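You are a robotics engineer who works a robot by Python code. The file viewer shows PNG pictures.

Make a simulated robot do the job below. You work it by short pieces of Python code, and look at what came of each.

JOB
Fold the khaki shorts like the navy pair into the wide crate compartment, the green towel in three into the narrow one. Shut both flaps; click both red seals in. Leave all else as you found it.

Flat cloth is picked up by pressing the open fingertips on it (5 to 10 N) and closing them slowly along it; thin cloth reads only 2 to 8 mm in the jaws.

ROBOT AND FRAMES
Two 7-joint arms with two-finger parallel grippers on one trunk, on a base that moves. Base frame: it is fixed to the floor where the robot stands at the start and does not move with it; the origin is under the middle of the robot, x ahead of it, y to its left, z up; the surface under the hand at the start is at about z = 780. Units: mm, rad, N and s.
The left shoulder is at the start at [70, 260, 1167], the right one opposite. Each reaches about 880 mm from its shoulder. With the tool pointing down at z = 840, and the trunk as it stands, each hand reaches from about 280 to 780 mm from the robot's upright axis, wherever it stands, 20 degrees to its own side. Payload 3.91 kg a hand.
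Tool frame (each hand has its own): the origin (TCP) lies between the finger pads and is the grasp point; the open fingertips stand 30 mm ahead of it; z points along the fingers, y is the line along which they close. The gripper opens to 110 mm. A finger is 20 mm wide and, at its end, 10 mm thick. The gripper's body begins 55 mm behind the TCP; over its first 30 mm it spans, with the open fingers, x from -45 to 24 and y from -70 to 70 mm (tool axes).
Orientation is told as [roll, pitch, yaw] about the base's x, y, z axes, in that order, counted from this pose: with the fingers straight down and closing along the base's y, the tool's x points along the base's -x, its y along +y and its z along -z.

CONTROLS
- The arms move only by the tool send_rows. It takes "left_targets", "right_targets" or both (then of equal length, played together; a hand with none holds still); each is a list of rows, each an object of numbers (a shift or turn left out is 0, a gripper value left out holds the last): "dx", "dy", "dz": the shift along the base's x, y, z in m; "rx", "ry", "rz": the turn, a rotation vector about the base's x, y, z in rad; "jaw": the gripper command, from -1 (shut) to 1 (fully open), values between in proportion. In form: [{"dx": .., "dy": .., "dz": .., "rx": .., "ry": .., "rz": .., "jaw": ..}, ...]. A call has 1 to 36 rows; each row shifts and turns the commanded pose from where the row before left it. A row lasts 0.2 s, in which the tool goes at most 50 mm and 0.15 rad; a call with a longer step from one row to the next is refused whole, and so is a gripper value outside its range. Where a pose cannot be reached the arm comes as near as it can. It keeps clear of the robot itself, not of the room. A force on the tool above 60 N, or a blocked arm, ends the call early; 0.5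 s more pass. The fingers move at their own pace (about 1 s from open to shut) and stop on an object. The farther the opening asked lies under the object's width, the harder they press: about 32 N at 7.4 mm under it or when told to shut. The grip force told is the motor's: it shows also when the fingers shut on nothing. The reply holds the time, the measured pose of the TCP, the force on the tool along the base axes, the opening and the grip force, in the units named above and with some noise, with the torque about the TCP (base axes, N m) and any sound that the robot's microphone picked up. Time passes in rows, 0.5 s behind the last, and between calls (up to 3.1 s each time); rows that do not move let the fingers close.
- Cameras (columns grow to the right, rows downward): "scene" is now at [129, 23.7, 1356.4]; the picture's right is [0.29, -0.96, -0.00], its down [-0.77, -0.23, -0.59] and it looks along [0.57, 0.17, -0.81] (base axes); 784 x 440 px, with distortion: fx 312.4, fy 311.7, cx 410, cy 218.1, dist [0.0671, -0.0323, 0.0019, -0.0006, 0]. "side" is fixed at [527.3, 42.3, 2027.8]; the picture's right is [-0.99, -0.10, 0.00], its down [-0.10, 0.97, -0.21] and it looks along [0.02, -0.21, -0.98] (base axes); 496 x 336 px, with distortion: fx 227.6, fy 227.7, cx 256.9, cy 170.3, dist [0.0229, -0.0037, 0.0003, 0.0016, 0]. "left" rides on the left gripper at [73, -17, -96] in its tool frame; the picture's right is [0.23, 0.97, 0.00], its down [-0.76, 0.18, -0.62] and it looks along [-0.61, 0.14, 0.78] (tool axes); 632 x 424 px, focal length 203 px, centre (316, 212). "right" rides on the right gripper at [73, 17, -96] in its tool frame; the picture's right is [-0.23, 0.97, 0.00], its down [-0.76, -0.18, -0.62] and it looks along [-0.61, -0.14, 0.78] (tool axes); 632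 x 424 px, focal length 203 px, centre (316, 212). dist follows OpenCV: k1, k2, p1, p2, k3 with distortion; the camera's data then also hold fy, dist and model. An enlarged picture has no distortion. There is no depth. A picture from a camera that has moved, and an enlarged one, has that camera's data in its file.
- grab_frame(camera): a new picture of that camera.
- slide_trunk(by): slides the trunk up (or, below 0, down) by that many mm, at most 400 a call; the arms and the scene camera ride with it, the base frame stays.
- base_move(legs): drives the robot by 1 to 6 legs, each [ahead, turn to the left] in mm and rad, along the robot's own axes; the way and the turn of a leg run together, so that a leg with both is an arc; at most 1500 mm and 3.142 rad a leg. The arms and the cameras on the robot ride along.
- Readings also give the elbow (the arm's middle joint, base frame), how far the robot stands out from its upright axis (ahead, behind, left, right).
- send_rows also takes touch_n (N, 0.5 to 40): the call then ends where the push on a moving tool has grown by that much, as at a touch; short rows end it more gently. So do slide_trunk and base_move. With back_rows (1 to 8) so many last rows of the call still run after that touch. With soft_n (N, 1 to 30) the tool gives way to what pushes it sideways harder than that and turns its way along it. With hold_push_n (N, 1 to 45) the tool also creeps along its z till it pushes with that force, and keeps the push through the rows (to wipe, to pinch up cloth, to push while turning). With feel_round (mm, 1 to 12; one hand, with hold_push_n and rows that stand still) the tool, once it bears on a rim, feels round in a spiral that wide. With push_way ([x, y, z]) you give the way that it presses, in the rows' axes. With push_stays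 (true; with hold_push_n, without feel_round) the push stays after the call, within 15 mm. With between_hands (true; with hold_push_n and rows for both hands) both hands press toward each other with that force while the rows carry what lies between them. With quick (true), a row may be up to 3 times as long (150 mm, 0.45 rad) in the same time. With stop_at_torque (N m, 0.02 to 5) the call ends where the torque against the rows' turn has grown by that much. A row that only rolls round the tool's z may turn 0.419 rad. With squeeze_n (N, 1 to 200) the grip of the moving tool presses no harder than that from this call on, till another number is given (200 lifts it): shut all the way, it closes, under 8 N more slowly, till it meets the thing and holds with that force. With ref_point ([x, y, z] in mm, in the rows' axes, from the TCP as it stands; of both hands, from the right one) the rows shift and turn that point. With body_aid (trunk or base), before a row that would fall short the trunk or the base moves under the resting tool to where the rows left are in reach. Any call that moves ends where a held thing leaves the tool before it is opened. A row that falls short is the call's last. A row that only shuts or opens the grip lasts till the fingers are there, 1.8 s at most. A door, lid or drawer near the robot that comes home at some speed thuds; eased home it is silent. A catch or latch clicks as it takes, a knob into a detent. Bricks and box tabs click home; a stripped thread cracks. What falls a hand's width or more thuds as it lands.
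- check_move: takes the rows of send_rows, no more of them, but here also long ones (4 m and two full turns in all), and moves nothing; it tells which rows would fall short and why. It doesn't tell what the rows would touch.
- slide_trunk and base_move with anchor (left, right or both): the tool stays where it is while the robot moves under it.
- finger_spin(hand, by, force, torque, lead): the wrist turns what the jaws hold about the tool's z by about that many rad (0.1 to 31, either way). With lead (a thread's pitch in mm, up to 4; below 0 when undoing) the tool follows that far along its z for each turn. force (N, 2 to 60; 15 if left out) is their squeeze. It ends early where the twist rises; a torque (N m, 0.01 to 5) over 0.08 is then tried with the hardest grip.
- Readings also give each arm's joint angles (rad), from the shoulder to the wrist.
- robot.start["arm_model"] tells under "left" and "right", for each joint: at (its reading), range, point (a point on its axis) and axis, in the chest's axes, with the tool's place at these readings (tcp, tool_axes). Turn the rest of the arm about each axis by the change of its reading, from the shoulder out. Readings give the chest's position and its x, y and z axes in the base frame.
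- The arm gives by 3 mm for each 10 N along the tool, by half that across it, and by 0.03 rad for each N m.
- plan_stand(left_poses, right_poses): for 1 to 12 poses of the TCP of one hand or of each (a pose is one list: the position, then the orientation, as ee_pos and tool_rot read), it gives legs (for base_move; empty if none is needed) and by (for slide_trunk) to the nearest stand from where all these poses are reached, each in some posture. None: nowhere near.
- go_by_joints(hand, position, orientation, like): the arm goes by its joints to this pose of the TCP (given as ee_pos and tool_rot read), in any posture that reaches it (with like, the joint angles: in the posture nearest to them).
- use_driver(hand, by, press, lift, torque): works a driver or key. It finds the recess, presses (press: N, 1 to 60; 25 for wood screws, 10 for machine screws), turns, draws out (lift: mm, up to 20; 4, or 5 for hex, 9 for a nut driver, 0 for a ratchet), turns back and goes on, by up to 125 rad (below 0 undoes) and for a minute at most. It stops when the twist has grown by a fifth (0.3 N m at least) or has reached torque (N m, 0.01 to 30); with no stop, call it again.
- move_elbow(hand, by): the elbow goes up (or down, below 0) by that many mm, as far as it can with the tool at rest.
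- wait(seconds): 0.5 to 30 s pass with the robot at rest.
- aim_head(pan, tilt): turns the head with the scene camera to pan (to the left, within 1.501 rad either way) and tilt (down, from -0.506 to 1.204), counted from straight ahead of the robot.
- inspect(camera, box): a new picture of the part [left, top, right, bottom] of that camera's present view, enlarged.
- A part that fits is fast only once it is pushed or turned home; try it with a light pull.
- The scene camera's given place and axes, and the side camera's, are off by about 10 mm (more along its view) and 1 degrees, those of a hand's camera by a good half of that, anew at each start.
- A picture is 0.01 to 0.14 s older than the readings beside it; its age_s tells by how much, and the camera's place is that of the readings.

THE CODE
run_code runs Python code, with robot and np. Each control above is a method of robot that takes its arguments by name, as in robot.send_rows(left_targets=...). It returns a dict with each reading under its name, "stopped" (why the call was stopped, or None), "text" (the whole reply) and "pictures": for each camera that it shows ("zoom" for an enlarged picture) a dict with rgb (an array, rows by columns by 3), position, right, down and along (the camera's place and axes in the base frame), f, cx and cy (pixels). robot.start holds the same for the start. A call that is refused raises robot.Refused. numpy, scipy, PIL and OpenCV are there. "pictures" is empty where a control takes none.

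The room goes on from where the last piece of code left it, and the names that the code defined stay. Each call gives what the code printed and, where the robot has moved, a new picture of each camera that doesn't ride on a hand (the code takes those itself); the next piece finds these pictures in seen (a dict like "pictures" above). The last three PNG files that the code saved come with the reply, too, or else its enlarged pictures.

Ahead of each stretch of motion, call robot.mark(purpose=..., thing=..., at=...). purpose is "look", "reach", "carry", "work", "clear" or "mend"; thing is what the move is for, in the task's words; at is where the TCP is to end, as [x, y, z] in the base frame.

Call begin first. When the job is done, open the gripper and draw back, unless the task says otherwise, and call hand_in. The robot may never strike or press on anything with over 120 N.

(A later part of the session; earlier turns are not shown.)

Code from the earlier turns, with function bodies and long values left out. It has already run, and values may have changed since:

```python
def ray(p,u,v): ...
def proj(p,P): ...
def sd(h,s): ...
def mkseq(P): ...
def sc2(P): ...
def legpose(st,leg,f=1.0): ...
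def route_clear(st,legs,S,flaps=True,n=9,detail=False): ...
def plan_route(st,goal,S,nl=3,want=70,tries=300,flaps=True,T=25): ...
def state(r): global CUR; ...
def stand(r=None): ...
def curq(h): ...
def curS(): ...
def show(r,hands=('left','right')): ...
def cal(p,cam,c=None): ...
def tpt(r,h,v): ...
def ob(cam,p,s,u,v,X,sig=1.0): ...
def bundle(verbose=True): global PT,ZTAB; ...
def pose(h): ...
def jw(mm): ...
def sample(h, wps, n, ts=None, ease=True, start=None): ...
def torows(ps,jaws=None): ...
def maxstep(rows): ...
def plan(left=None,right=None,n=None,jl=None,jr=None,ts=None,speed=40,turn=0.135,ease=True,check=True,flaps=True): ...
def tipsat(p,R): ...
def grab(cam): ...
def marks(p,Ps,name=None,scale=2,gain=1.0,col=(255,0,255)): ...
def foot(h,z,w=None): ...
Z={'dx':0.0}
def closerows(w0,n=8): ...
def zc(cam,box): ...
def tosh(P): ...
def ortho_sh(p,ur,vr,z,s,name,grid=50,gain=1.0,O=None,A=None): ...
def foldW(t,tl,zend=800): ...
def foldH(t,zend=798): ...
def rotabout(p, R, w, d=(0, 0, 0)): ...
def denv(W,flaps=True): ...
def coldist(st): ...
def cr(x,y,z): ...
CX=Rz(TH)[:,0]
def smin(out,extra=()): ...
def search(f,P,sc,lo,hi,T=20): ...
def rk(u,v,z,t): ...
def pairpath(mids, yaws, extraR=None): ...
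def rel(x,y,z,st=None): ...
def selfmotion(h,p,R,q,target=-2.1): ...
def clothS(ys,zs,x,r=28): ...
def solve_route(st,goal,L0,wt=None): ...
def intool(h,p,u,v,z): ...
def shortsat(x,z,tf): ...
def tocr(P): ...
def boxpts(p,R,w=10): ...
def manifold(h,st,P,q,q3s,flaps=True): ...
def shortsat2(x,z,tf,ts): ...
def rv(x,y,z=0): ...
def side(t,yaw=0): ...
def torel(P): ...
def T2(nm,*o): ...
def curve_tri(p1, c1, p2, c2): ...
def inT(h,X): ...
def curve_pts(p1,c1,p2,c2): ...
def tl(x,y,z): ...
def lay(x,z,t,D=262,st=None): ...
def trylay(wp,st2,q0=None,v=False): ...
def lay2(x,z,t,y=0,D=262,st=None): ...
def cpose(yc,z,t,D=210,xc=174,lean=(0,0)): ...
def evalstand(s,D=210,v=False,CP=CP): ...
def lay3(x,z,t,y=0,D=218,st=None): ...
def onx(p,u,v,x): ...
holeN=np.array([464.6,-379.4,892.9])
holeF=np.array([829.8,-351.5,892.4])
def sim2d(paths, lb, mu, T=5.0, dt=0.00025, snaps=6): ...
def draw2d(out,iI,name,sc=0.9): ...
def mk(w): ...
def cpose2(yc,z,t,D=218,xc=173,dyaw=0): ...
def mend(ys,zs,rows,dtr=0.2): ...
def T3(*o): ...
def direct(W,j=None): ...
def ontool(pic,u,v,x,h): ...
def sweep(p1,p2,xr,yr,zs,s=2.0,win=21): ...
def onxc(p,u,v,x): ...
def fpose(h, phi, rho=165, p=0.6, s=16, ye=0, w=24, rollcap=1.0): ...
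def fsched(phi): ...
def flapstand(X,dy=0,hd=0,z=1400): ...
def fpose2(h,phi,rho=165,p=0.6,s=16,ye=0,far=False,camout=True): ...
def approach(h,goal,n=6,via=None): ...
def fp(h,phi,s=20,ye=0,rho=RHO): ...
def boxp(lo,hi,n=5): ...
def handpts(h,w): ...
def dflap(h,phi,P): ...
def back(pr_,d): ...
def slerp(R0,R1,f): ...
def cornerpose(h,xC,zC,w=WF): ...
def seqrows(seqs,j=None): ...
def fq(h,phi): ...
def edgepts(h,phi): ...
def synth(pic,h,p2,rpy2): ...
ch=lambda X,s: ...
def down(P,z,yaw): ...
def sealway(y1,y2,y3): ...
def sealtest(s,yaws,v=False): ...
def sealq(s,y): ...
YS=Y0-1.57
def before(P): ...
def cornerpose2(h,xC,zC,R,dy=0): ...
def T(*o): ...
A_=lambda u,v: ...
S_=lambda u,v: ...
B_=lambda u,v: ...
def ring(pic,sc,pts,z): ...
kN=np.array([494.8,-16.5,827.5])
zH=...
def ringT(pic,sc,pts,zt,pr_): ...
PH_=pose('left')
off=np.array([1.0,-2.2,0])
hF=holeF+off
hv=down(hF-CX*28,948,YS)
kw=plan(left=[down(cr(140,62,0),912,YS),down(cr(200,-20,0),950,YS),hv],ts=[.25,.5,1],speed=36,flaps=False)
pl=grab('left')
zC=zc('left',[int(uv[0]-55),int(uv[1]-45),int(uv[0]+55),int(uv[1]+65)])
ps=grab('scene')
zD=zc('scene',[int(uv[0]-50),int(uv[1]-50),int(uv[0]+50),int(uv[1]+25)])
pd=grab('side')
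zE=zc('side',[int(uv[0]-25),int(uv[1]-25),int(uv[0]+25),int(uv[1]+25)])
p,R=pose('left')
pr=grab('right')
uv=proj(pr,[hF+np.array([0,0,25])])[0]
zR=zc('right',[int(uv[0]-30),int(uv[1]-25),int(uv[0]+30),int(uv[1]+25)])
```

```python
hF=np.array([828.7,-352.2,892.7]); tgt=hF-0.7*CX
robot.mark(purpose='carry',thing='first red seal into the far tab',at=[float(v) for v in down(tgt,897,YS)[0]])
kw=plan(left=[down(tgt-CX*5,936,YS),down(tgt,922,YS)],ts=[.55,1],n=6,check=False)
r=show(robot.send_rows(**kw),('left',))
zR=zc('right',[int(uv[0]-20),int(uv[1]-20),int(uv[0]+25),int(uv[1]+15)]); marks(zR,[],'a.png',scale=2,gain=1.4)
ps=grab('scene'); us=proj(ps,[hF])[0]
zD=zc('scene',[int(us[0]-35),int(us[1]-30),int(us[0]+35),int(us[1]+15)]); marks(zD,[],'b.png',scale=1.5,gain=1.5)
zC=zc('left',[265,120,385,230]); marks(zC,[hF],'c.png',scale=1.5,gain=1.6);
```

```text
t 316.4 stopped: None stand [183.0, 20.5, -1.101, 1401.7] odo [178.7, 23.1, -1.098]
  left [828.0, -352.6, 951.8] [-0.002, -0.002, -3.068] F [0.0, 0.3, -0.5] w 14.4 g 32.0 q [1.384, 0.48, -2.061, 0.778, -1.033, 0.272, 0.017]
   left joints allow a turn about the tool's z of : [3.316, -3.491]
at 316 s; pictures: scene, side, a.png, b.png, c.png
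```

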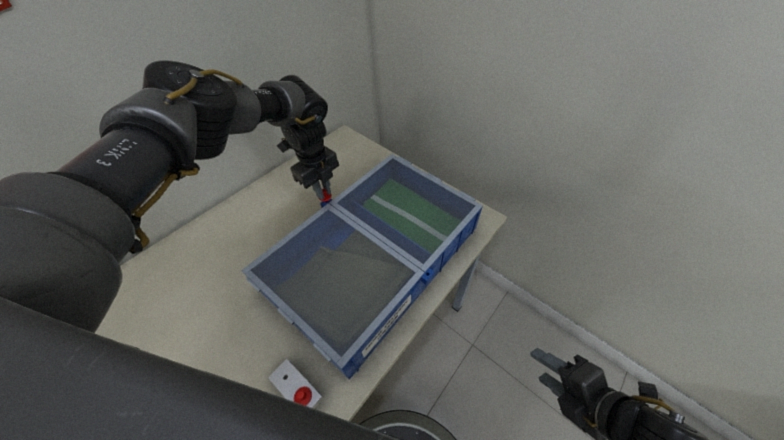

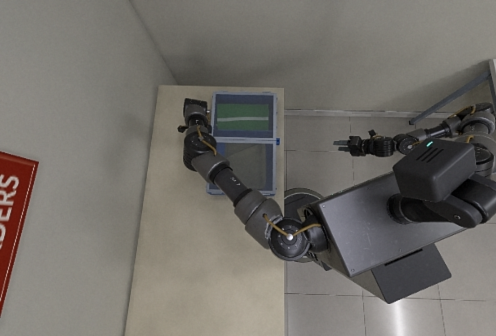

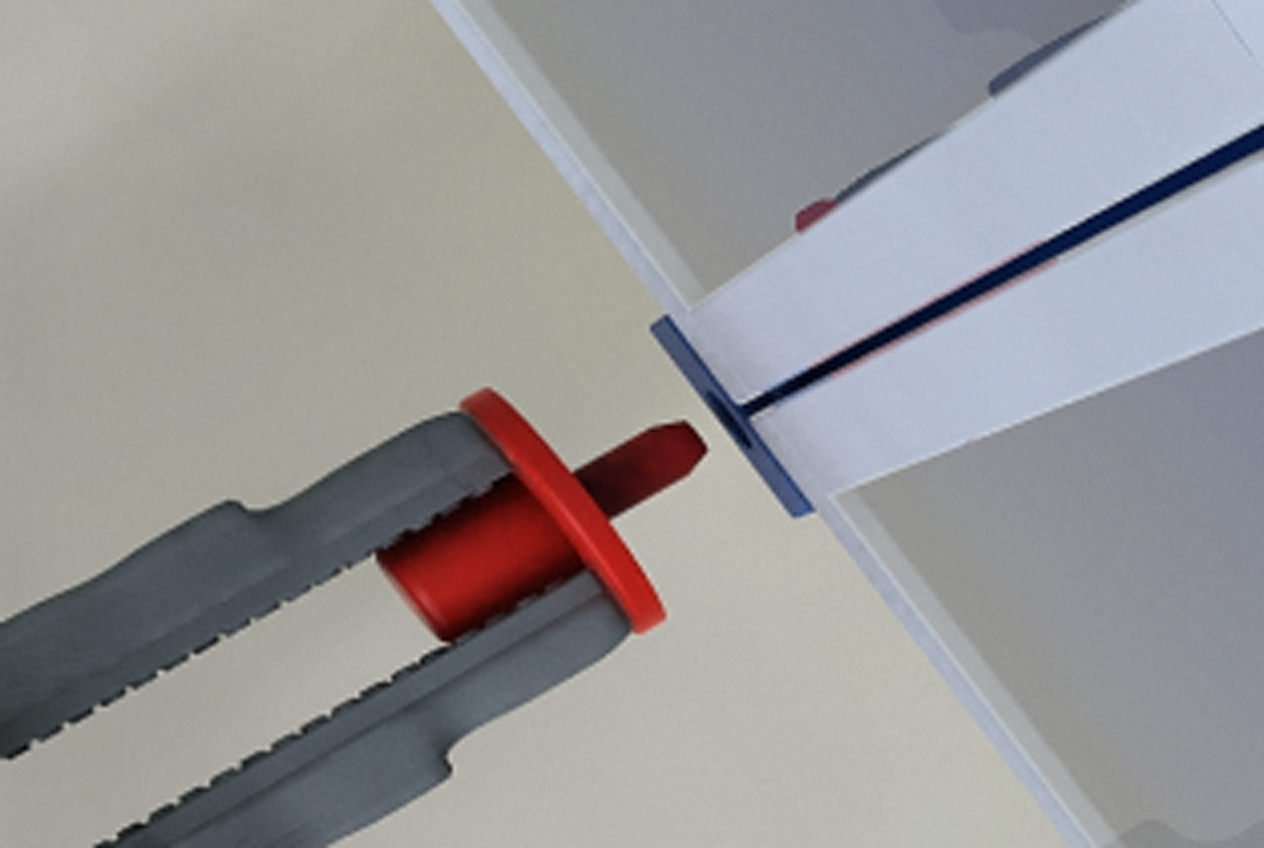

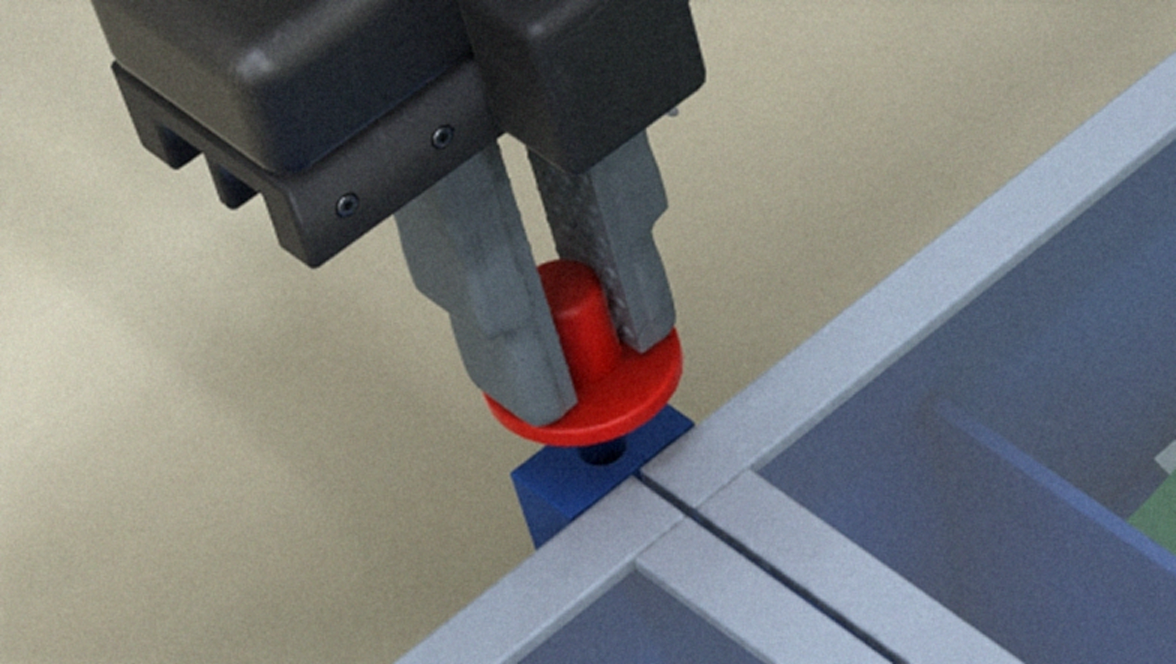

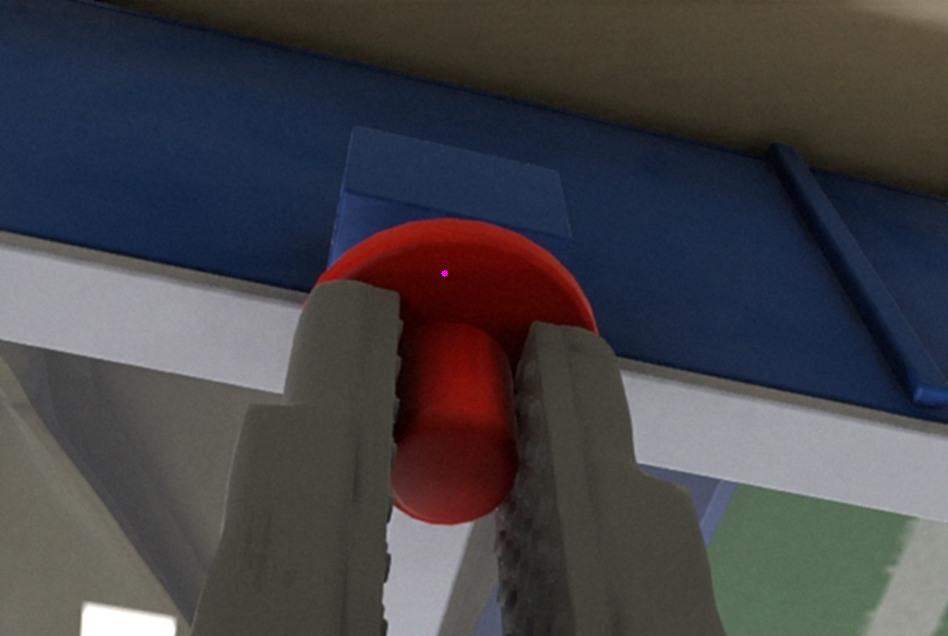

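```python
robot.mark(purpose='work',thing='first red seal: click it in',at=[float(v) for v in down(tgt,897,YS)[0]])
r=show(robot.send_rows(left_targets=[{'dz':-0.004}]*7,touch_n=8),('left',)); print(r['left_torque'] if 'left_torque' in r else '')
zR=zc('right',[int(uv[0]-20),int(uv[1]-20),int(uv[0]+25),int(uv[1]+15)]); marks(zR,[],'a.png',scale=1.5,gain=1.4)
zD=zc('scene',[int(us[0]-35),int(us[1]-30),int(us[0]+35),int(us[1]+15)]); marks(zD,[],'b.png',scale=1.2,gain=1.5);
```

```text
t 318.3 stopped: stopped in row 7 (left hand): the force on the tool changed by as much as was asked; the commanded pose now lies on the row's line, as far along as the tool got stand [183.1, 20.6, -1.101, 1401.7] odo [178.7, 23.1, -1.098]
  left [828.5, -352.4, 930.5] [0.0, -0.002, -3.068] F [0.7, 0.6, 0.7] w 14.4 g 31.9 q [1.337, 0.443, -2.077, 0.691, -1.0, 0.302, -0.005]
   left joints allow a turn about the tool's z of : [3.316, -3.665]
   stopped in row 7 (left hand) : the force on the tool changed by as much as was asked; the commanded pose now lies on the row's line, as far along as the tool got
[-0.08, -0.01, -0.01]
at 318 s; pictures: scene, side, a.png, b.png
```

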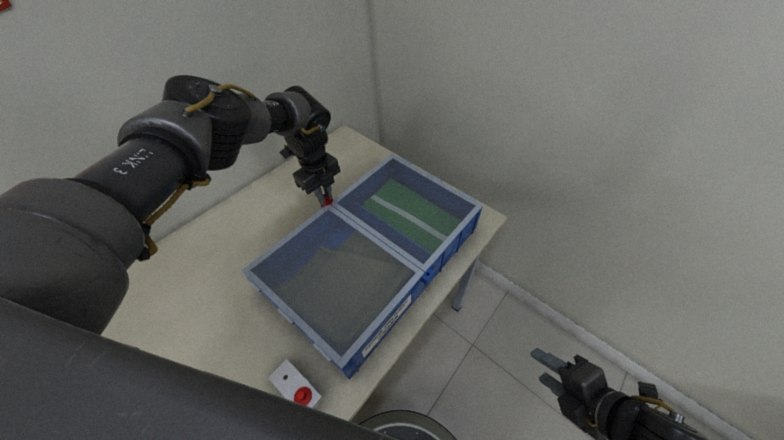

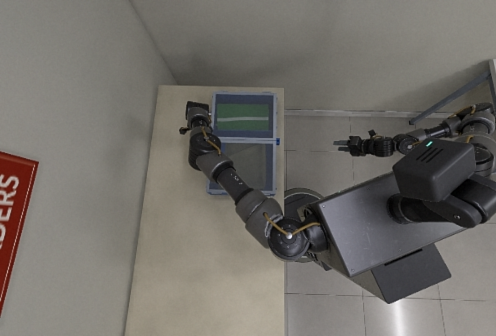

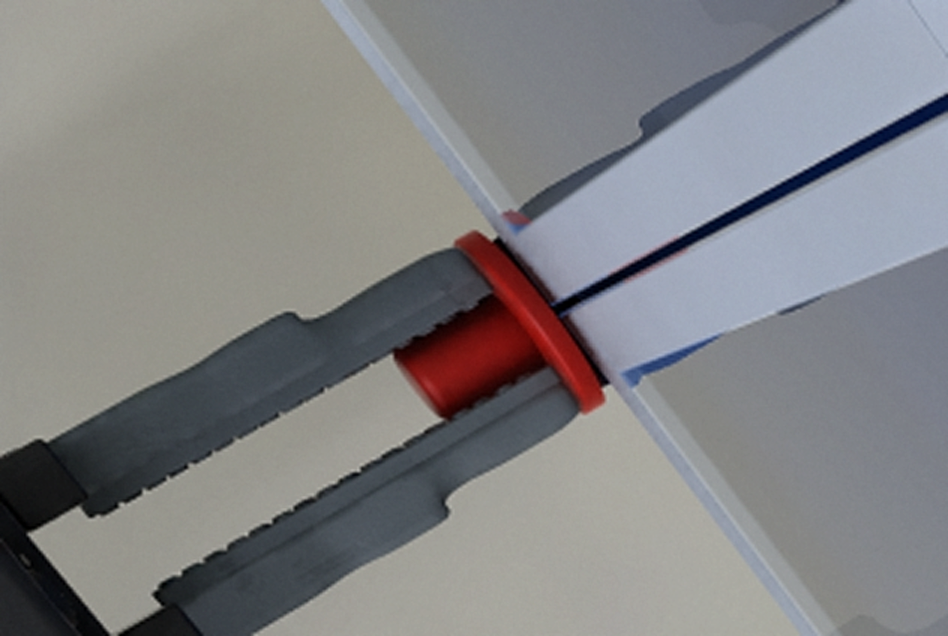

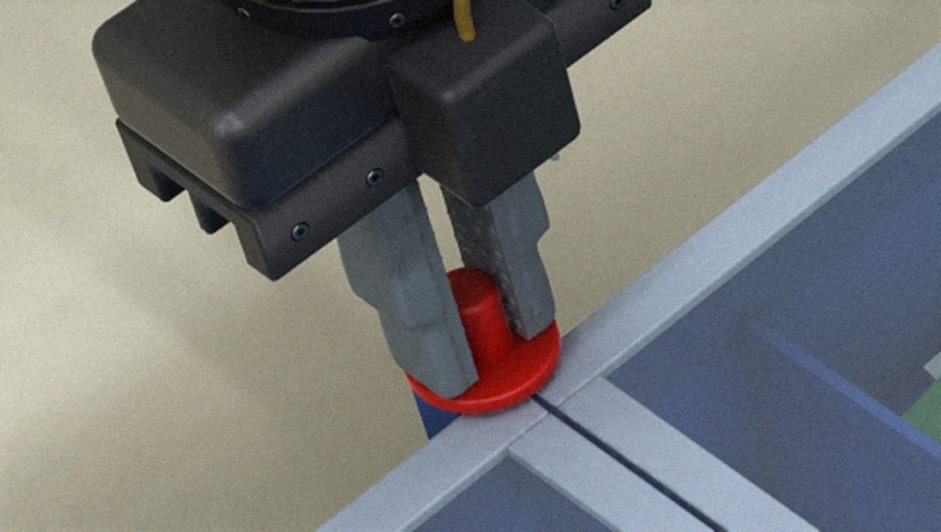

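```python
r=show(robot.send_rows(left_targets=[dict(Z) for i in range(6)],hold_push_n=30),('left',)); print(r['left_torque'])
zR=zc('right',[int(uv[0]-20),int(uv[1]-20),int(uv[0]+25),int(uv[1]+15)]); marks(zR,[],'a.png',scale=1.5,gain=1.4)
zD=zc('scene',[int(us[0]-35),int(us[1]-30),int(us[0]+35),int(us[1]+15)]); marks(zD,[],'b.png',scale=1.2,gain=1.5);
```

```text
t 319.7 stopped: None stand [179.0, 23.7, -1.1, 1401.9] odo [178.7, 23.2, -1.098]
  left [828.8, -352.1, 929.3] [0.0, 0.004, -3.063] F [2.2, 4.5, 28.9] w 14.4 g 32.3 q [1.323, 0.417, -2.094, 0.628, -0.995, 0.335, -0.019]
   left_mean force : [2.32, 2.95, 20.74]
   right_mean force : [-0.46, 0.43, 0.7]
   left joints allow a turn about the tool's z of : [3.316, -3.491]
   heard : snap
[0.03, -0.02, -0.05]
at 320 s; pictures: scene, side, a.png, b.png
```

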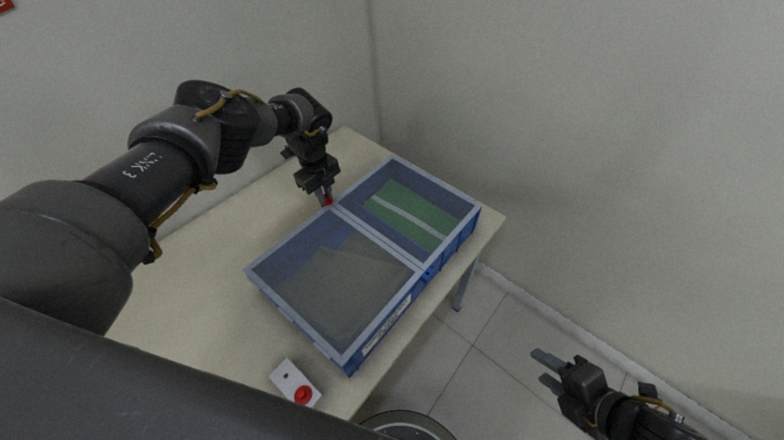

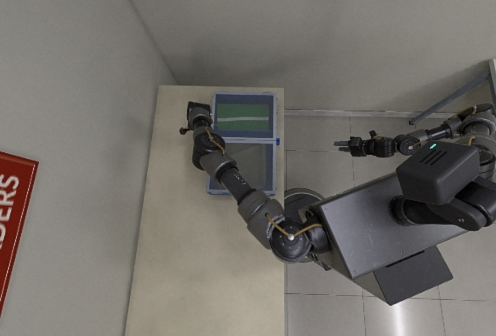

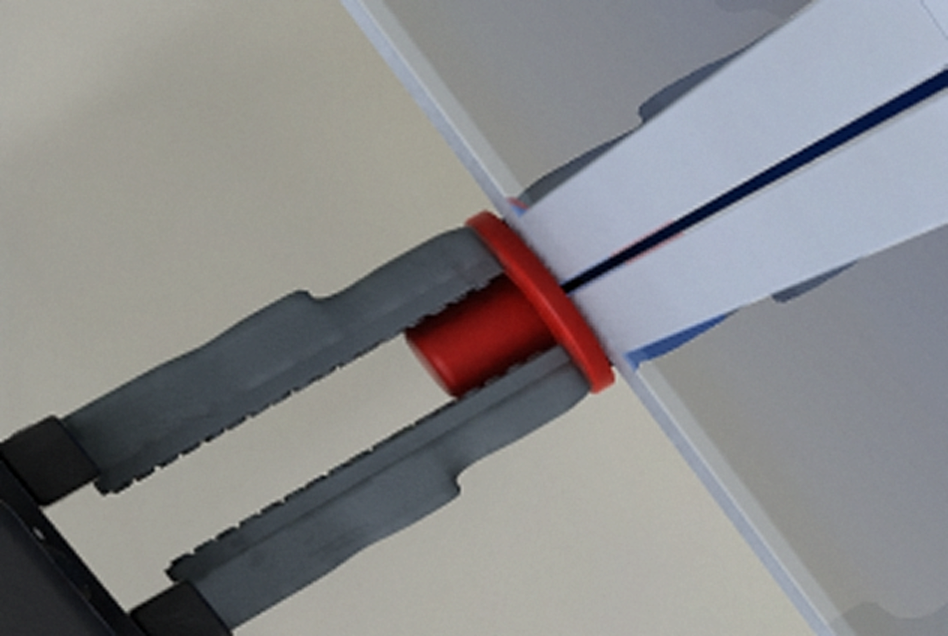

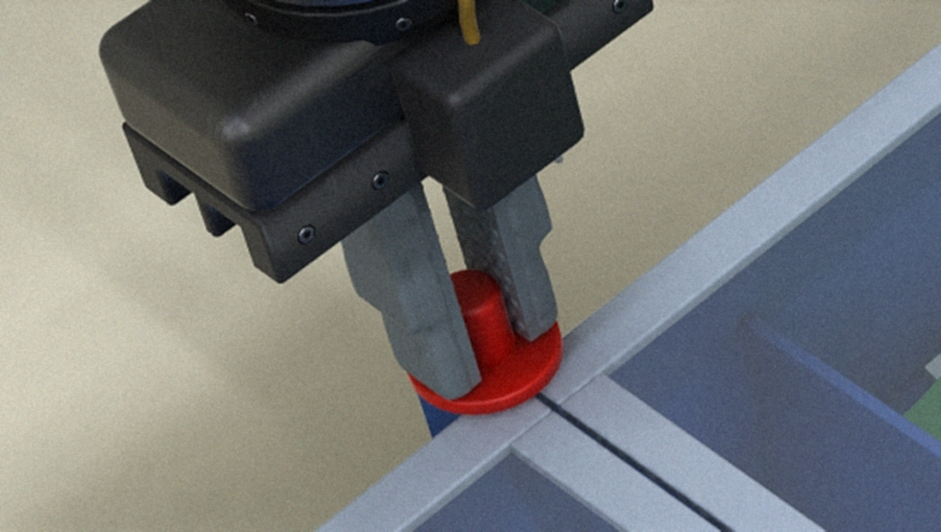

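```python
print(CUR['time_s'],CUR['left_ee_pos'],CUR['left_gripper_width'],CUR['left_force'])
g_=robot.grab_frame(camera='left'); print(g_['text'][:900])
marks(cal(g_['pictures']['left'],'left'),[],'a.png',scale=1.5,gain=1.5)
marks(grab('scene'),[],'b.png',scale=1.5);
```

```text
319.7 [828.8, -352.1, 929.3] 14.4 [2.2, 4.5, 28.9]
taken
at 320 s; pictures: a.png, b.png
```

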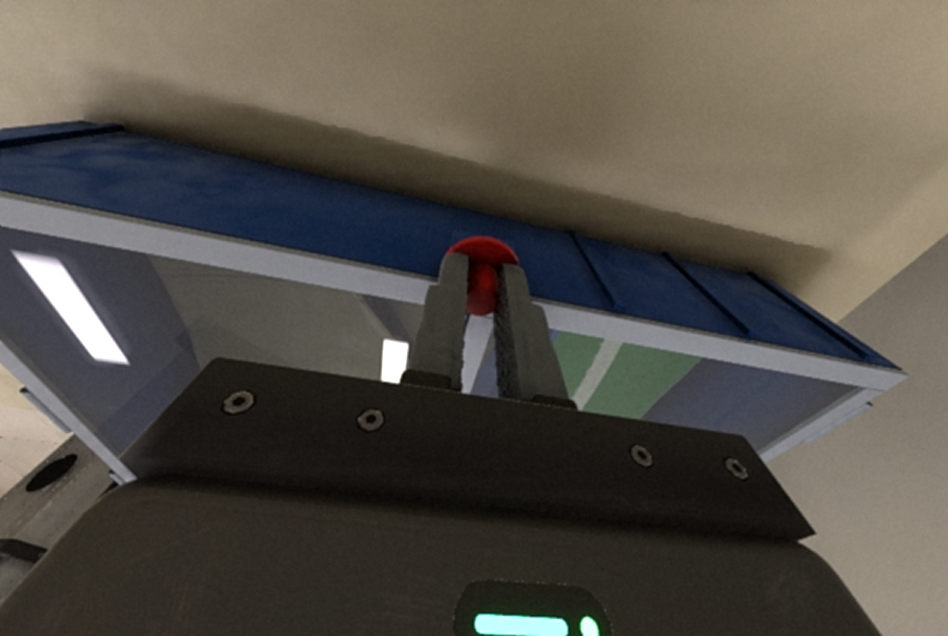

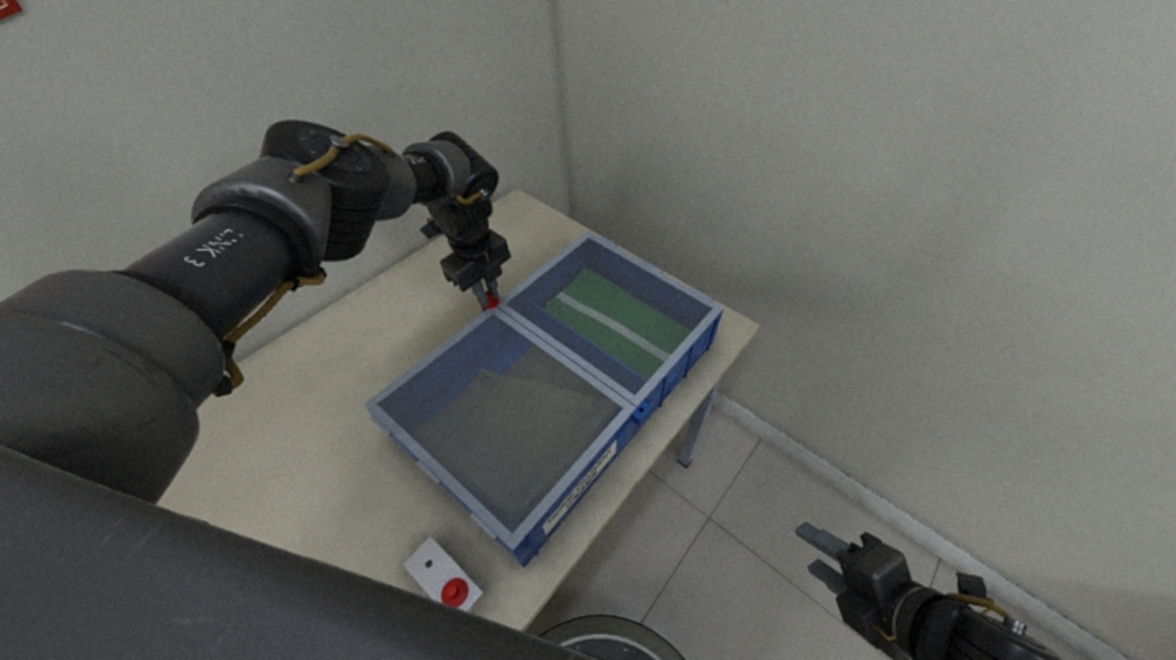

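```python
robot.mark(purpose='work',thing='first red seal: light pull to check',at=[828.8,-352.1,931.0])
r=show(robot.send_rows(left_targets=[{'dz':0.0008},{'dz':0.0007},dict(Z),dict(Z),dict(Z)]),('left',))
zR=zc('right',[int(uv[0]-20),int(uv[1]-20),int(uv[0]+25),int(uv[1]+15)]); marks(zR,[],'a.png',scale=1.5,gain=1.4);
```

```text
t 320.8 stopped: None stand [179.5, 23.5, -1.101, 1401.8] odo [178.7, 23.1, -1.098]
  left [828.8, -352.1, 929.3] [0.0, 0.004, -3.061] F [2.3, 4.4, 26.4] w 14.4 g 32.5 q [1.323, 0.419, -2.091, 0.632, -0.997, 0.332, -0.017]
   left_mean force : [2.24, 4.37, 26.51]
   right_mean force : [-0.48, 0.52, 0.58]
   left joints allow a turn about the tool's z of : [3.316, -3.491]
at 321 s; pictures: scene, side, a.png
```

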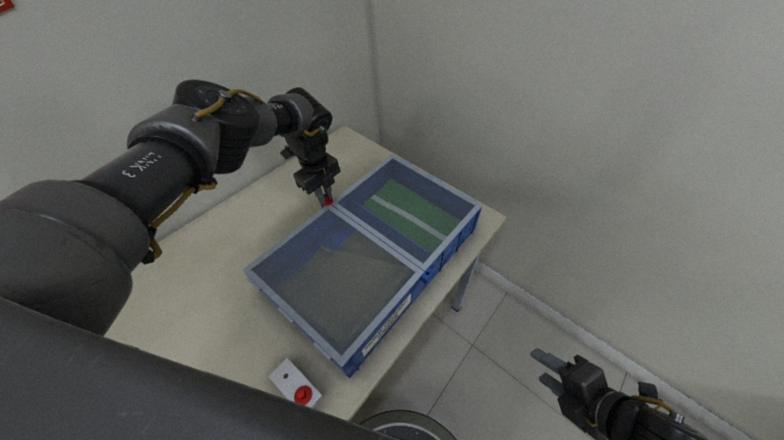

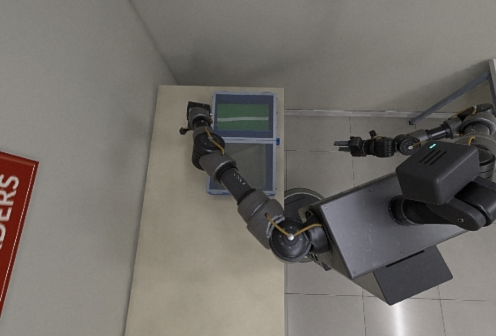

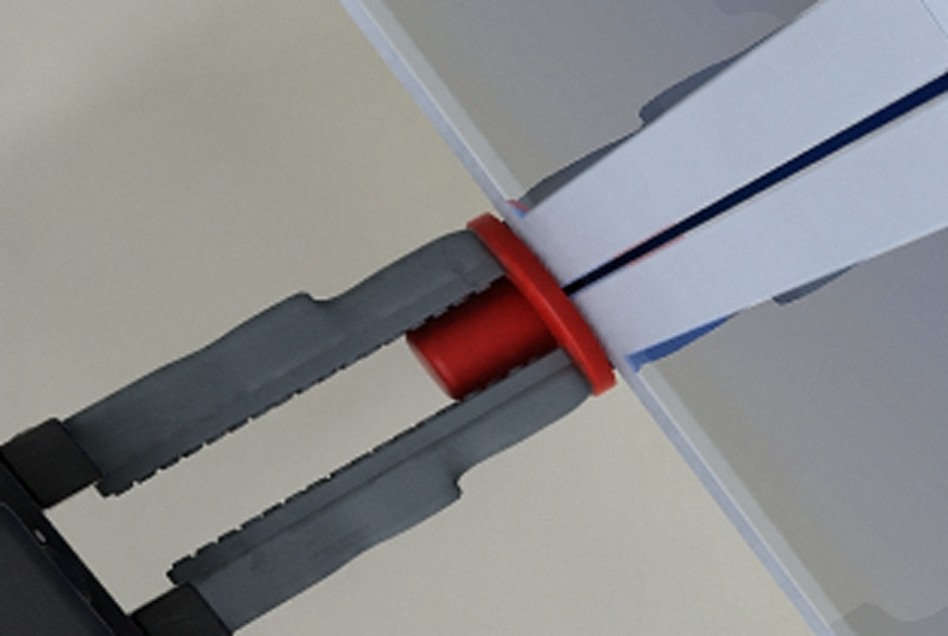

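```python
r=show(robot.send_rows(left_targets=[{'dz':0.004},{'dz':0.004},{'dz':0.0015},dict(Z),dict(Z),dict(Z)]),('left',))
fz=r['left_mean force'][2]
if fz>-3.5:
    k=max((26.5-fz)/9.5,2.0); d=min((fz+5)/k,4)
    r=show(robot.send_rows(left_targets=[{'dz':d/2000},{'dz':d/2000},dict(Z),dict(Z),dict(Z)]),('left',))
zR=zc('right',[int(uv[0]-20),int(uv[1]-20),int(uv[0]+25),int(uv[1]+15)]); marks(zR,[],'a.png',scale=1.5,gain=1.4);
```

```text
t 322.1 stopped: None stand [182.2, 21.5, -1.101, 1401.7] odo [178.7, 23.1, -1.098]
  left [828.9, -352.2, 929.3] [-0.002, 0.002, -3.063] F [2.2, 2.4, 8.0] w 14.4 g 31.5 q [1.33, 0.435, -2.077, 0.667, -1.002, 0.309, -0.01]
   left_mean force : [2.1, 2.42, 7.94]
   right_mean force : [-0.59, 0.67, 0.44]
   left joints allow a turn about the tool's z of : [3.316, -3.665]
t 323.3 stopped: None stand [183.5, 20.6, -1.101, 1401.7] odo [178.7, 23.1, -1.098]
  left [828.9, -352.2, 929.3] [-0.002, 0.002, -3.065] F [3.1, 0.7, -1.7] w 14.4 g 31.9 q [1.333, 0.442, -2.072, 0.684, -1.004, 0.298, -0.007]
   left_mean force : [2.71, 1.04, 0.32]
   right_mean force : [-0.51, 0.35, 0.62]
   left joints allow a turn about the tool's z of : [3.316, -3.665]
at 323 s; pictures: scene, side, a.png
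```

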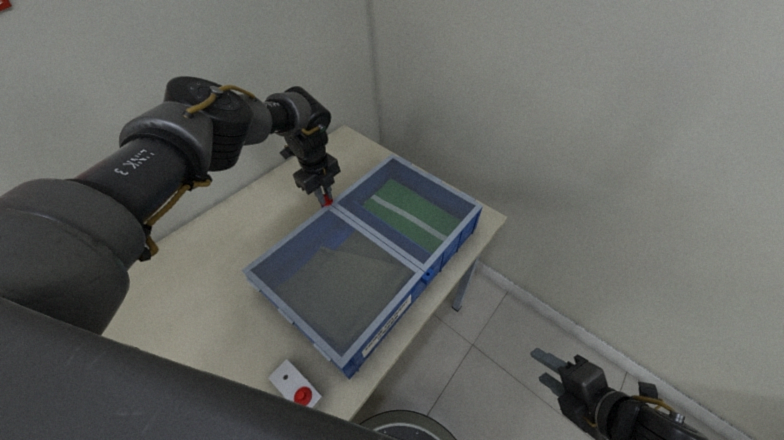

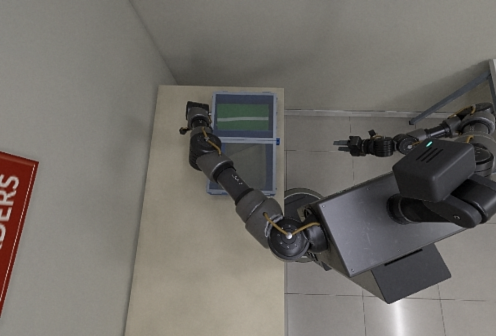

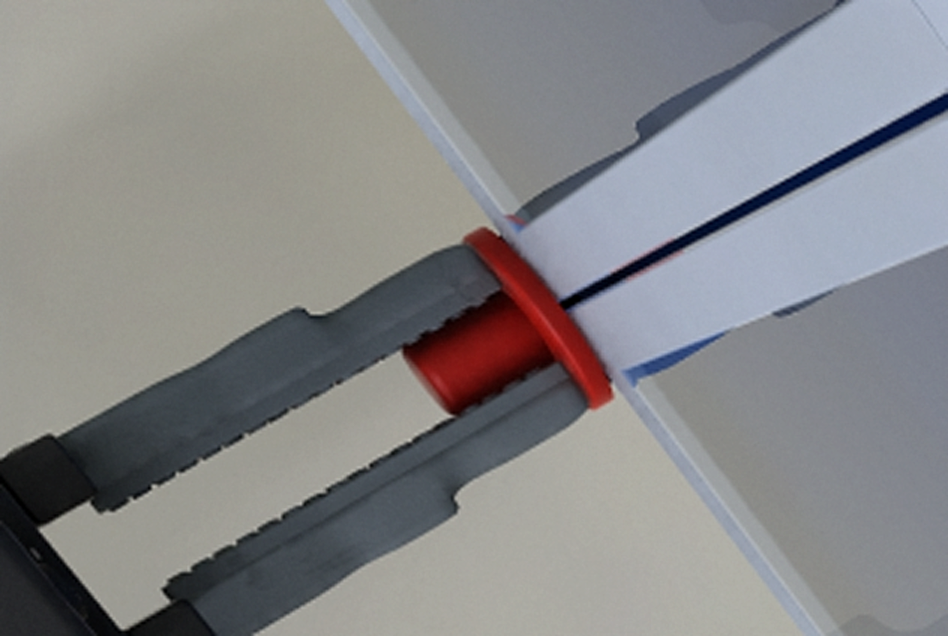

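```python
r=show(robot.send_rows(left_targets=[{'dz':0.002},dict(Z),dict(Z),dict(Z)]),('left',))
zR=zc('right',[int(uv[0]-20),int(uv[1]-20),int(uv[0]+25),int(uv[1]+15)]); marks(zR,[],'a.png',scale=1.5,gain=1.4);
```

```text
t 324.2 stopped: None stand [184.1, 20.2, -1.101, 1401.7] odo [178.7, 23.1, -1.098]
  left [828.9, -352.2, 929.3] [-0.002, 0.0, -3.067] F [3.1, 0.2, -5.8] w 14.4 g 32.0 q [1.335, 0.443, -2.07, 0.691, -1.004, 0.295, -0.005]
   left_mean force : [2.7, 0.74, -3.67]
   right_mean force : [-0.51, 0.35, 0.61]
   left joints allow a turn about the tool's z of : [3.316, -3.665]
at 324 s; pictures: scene, side, a.png
```

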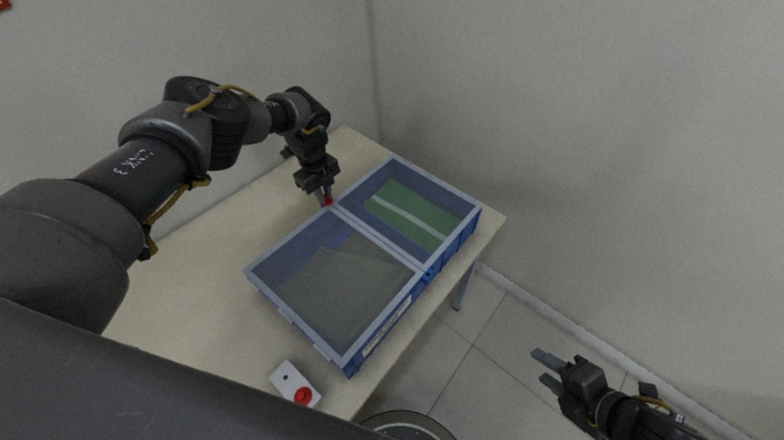

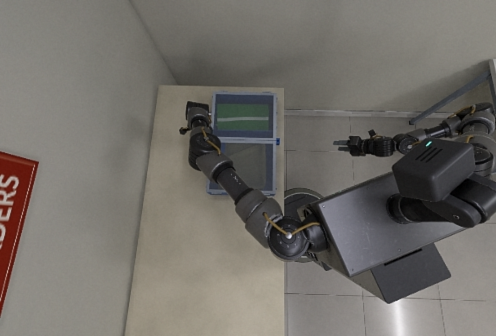

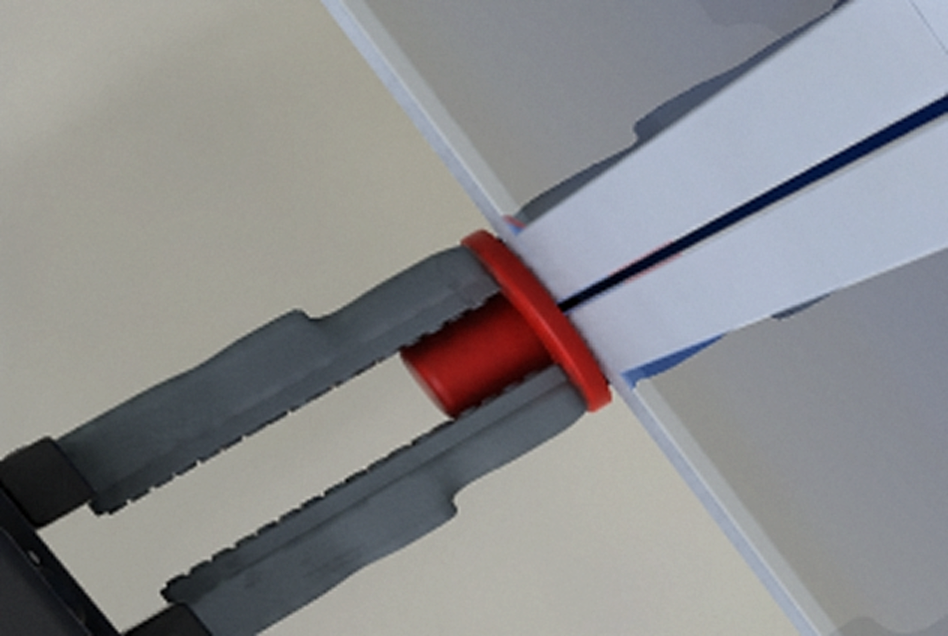

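```python
p,R=pose('left'); hovN=down(kN,858,YS)
way=[(p+np.array([0,0,38.]),R),down(cr(230,-110,0),945,YS),down(cr(95,45,0),915,YS),hovN]
kw=plan(left=way,ts=[.17,.5,.8,1],speed=38,flaps=False,jl=jw(34))
kw['left_targets'][0]['dz']-=0.0024
kw['left_targets']=[{'jaw':jw(34)}]+kw['left_targets']
ck=robot.check_move(**kw)['text']; print(ck)
if ck.startswith('every'):
    robot.mark(purpose='reach',thing='second red seal',at=[float(v) for v in hovN[0]])
    r=show(robot.send_rows(**kw),('left',))
    zB=zc('left',[240,90,400,250]); marks(zB,[kN],'a.png',scale=2,gain=1.2)
    ps=grab('scene'); us=proj(ps,[hF])[0]
    marks(zc('scene',[int(us[0]-35),int(us[1]-30),int(us[0]+35),int(us[1]+15)]),[],'b.png',scale=1.2,gain=1.5)
```

```text
rows 29 step [37.52, 0.0]  | left err0 jm0.08 self80 crate 17 pair 388
  check: every row is in reach
every row is in reach
t 331.8 stopped: None stand [182.8, 20.5, -1.101, 1401.6] odo [178.7, 23.1, -1.098]
  left [493.8, -16.6, 888.3] [-0.003, 0.002, -3.067] F [-0.2, 0.0, 0.4] w 34.4 g 0.0 q [0.92, 0.648, -2.149, 2.313, -1.138, -1.028, 1.196]
   left joints allow a turn about the tool's z of : [4.189, -1.745]
at 332 s; pictures: scene, side, a.png, b.png
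```

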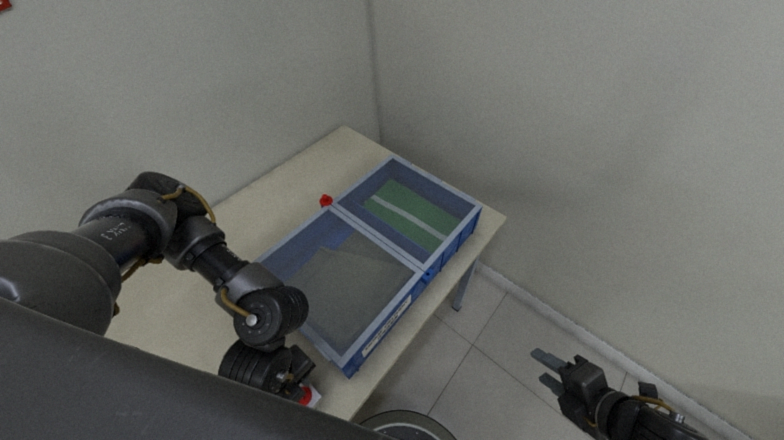

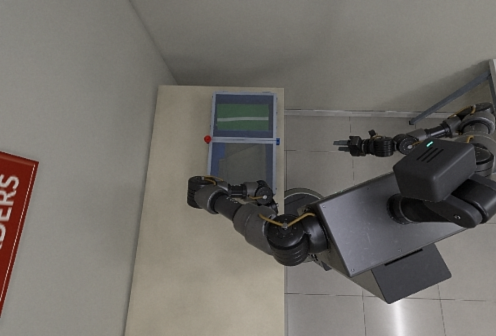

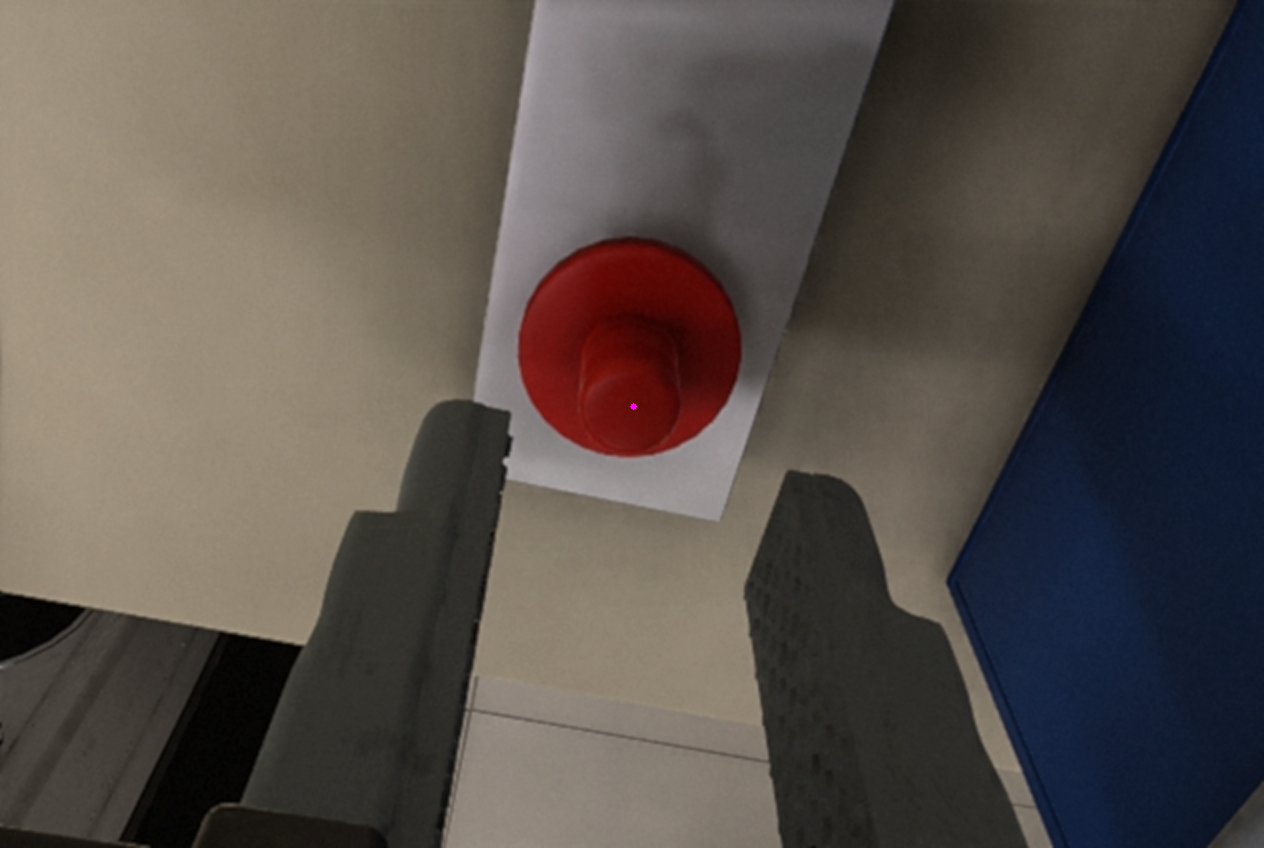

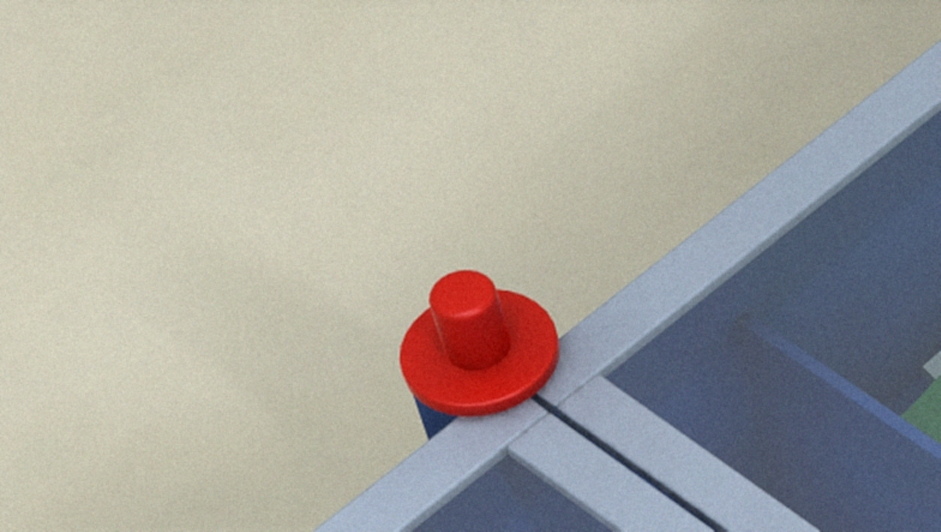

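```python
c,d=ring(zB,2,[(518,345),(630,240),(741,348),(630,456),(551,269),(710,425)],807.5); print(c,d)
kN=np.r_[c+np.array([0.1,-0.4]),827.5]
g=down(kN,809.3,YS)
kw=plan(left=[g],n=6,jl=[jw(34),jw(32),jw(28),jw(28),jw(28),jw(28)],check=False)
kw['left_targets']+=[dict(Z),{'jaw':-1.0}]
robot.mark(purpose='reach',thing='second red seal',at=[float(v) for v in g[0]])
r=show(robot.send_rows(**kw),('left',))
zG=zc('left',[260,110,400,240]); marks(zG,[],'a.png',scale=2,gain=1.5)
hN=holeN+np.array([-1.1,-0.7,0]); p,R=pose('left')
hv=down(hN-CX*28,948,YS)
way=[(p+np.array([0,0,36.]),R),down(cr(62,52,0),905,YS),down(cr(58,0,0),936,YS),down(cr(25,-110,0),948,YS),hv]
TSN=[.17,.36,.5,.7,1]
kw=plan(left=way,ts=TSN,speed=32,flaps=False)
print([np.round(tocr(p_+30*R_[:,2])).tolist() for p_,R_ in sample('left',way,len(kw['left_targets']),TSN)][:15])
```

```text
[494.291 -16.115] 37.82105668320318
t 334.0 stopped: None stand [182.6, 20.7, -1.101, 1401.6] odo [178.7, 23.1, -1.098]
  left [494.4, -16.1, 840.0] [0.0, -0.004, -3.058] F [-0.8, 0.6, 4.8] w 14.4 g 32.4 q [0.78, 0.735, -2.066, 2.14, -0.834, -1.016, 0.763]
   left_mean force : [-0.16, 0.65, 4.23]
   right_mean force : [-0.44, 0.53, 0.58]
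   left joints allow a turn about the tool's z of : [3.84, -2.269]
rows 25 step [31.47, 0.0]  | left err0 jm0.06 self50 crate 15 pair 216
  check: every row is in reach
[[48.0, 83.0, 810.0], [48.0, 83.0, 813.0], [48.0, 83.0, 818.0], [48.0, 83.0, 824.0], [48.0, 83.0, 831.0], [48.0, 83.0, 839.0], [48.0, 82.0, 849.0], [51.0, 79.0, 862.0], [56.0, 71.0, 878.0], [61.0, 61.0, 894.0], [62.0, 50.0, 908.0], [61.0, 33.0, 921.0], [59.0, 12.0, 932.0], [56.0, -12.0, 939.0], [49.0, -40.0, 943.0]]
at 334 s; pictures: scene, side, a.png
```

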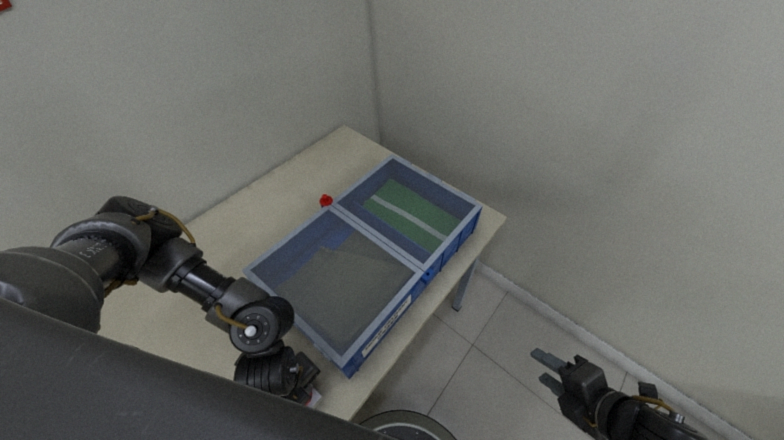

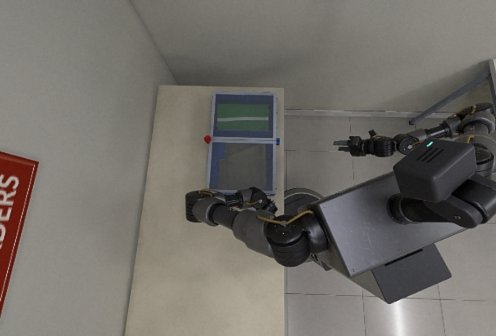

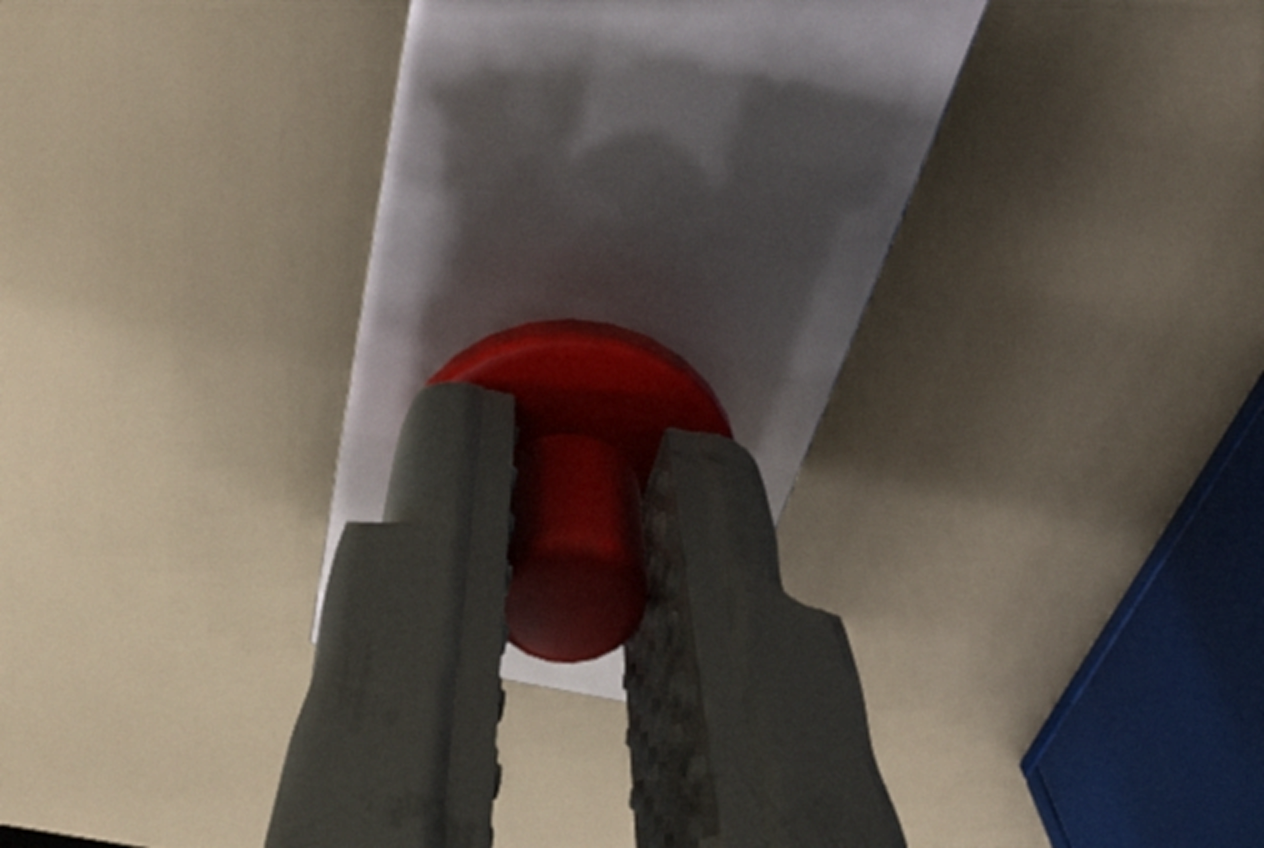

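```python
robot.mark(purpose='carry',thing='second red seal to the near tab',at=[float(v) for v in hv[0]])
r=show(robot.send_rows(**kw),('left',))
pl=grab('left'); u2=proj(pl,[hN])[0]; print(u2)
zC=zc('left',[int(u2[0]-55),int(u2[1]-45),int(u2[0]+55),int(u2[1]+65)]); marks(zC,[hN],'a.png',scale=2,gain=1.5)
ps=grab('scene'); us=proj(ps,[hN])[0]
zD=zc('scene',[int(us[0]-50),int(us[1]-45),int(us[0]+50),int(us[1]+30)]); marks(zD,[hN],'b.png',scale=1.5,gain=1.5)
pr=grab('right'); uv=proj(pr,[hN+np.array([0,0,20])])[0]
zR=zc('right',[int(uv[0]-50),int(uv[1]-35),int(uv[0]+45),int(uv[1]+40)]); marks(zR,[hN],'c.png',scale=2,gain=1.4);
```

```text
t 339.6 stopped: None stand [182.8, 20.5, -1.101, 1402.5] odo [178.7, 23.1, -1.098]
  left [435.3, -383.3, 977.4] [0.0, 0.0, -3.067] F [-0.2, 0.1, -0.1] w 14.4 g 32.5 q [1.414, 0.066, -1.927, 1.527, -1.197, -0.141, 1.066]
   left joints allow a turn about the tool's z of : [4.363, -1.92]
[326.097 123.169]
at 340 s; pictures: scene, side, a.png, b.png, c.png
```

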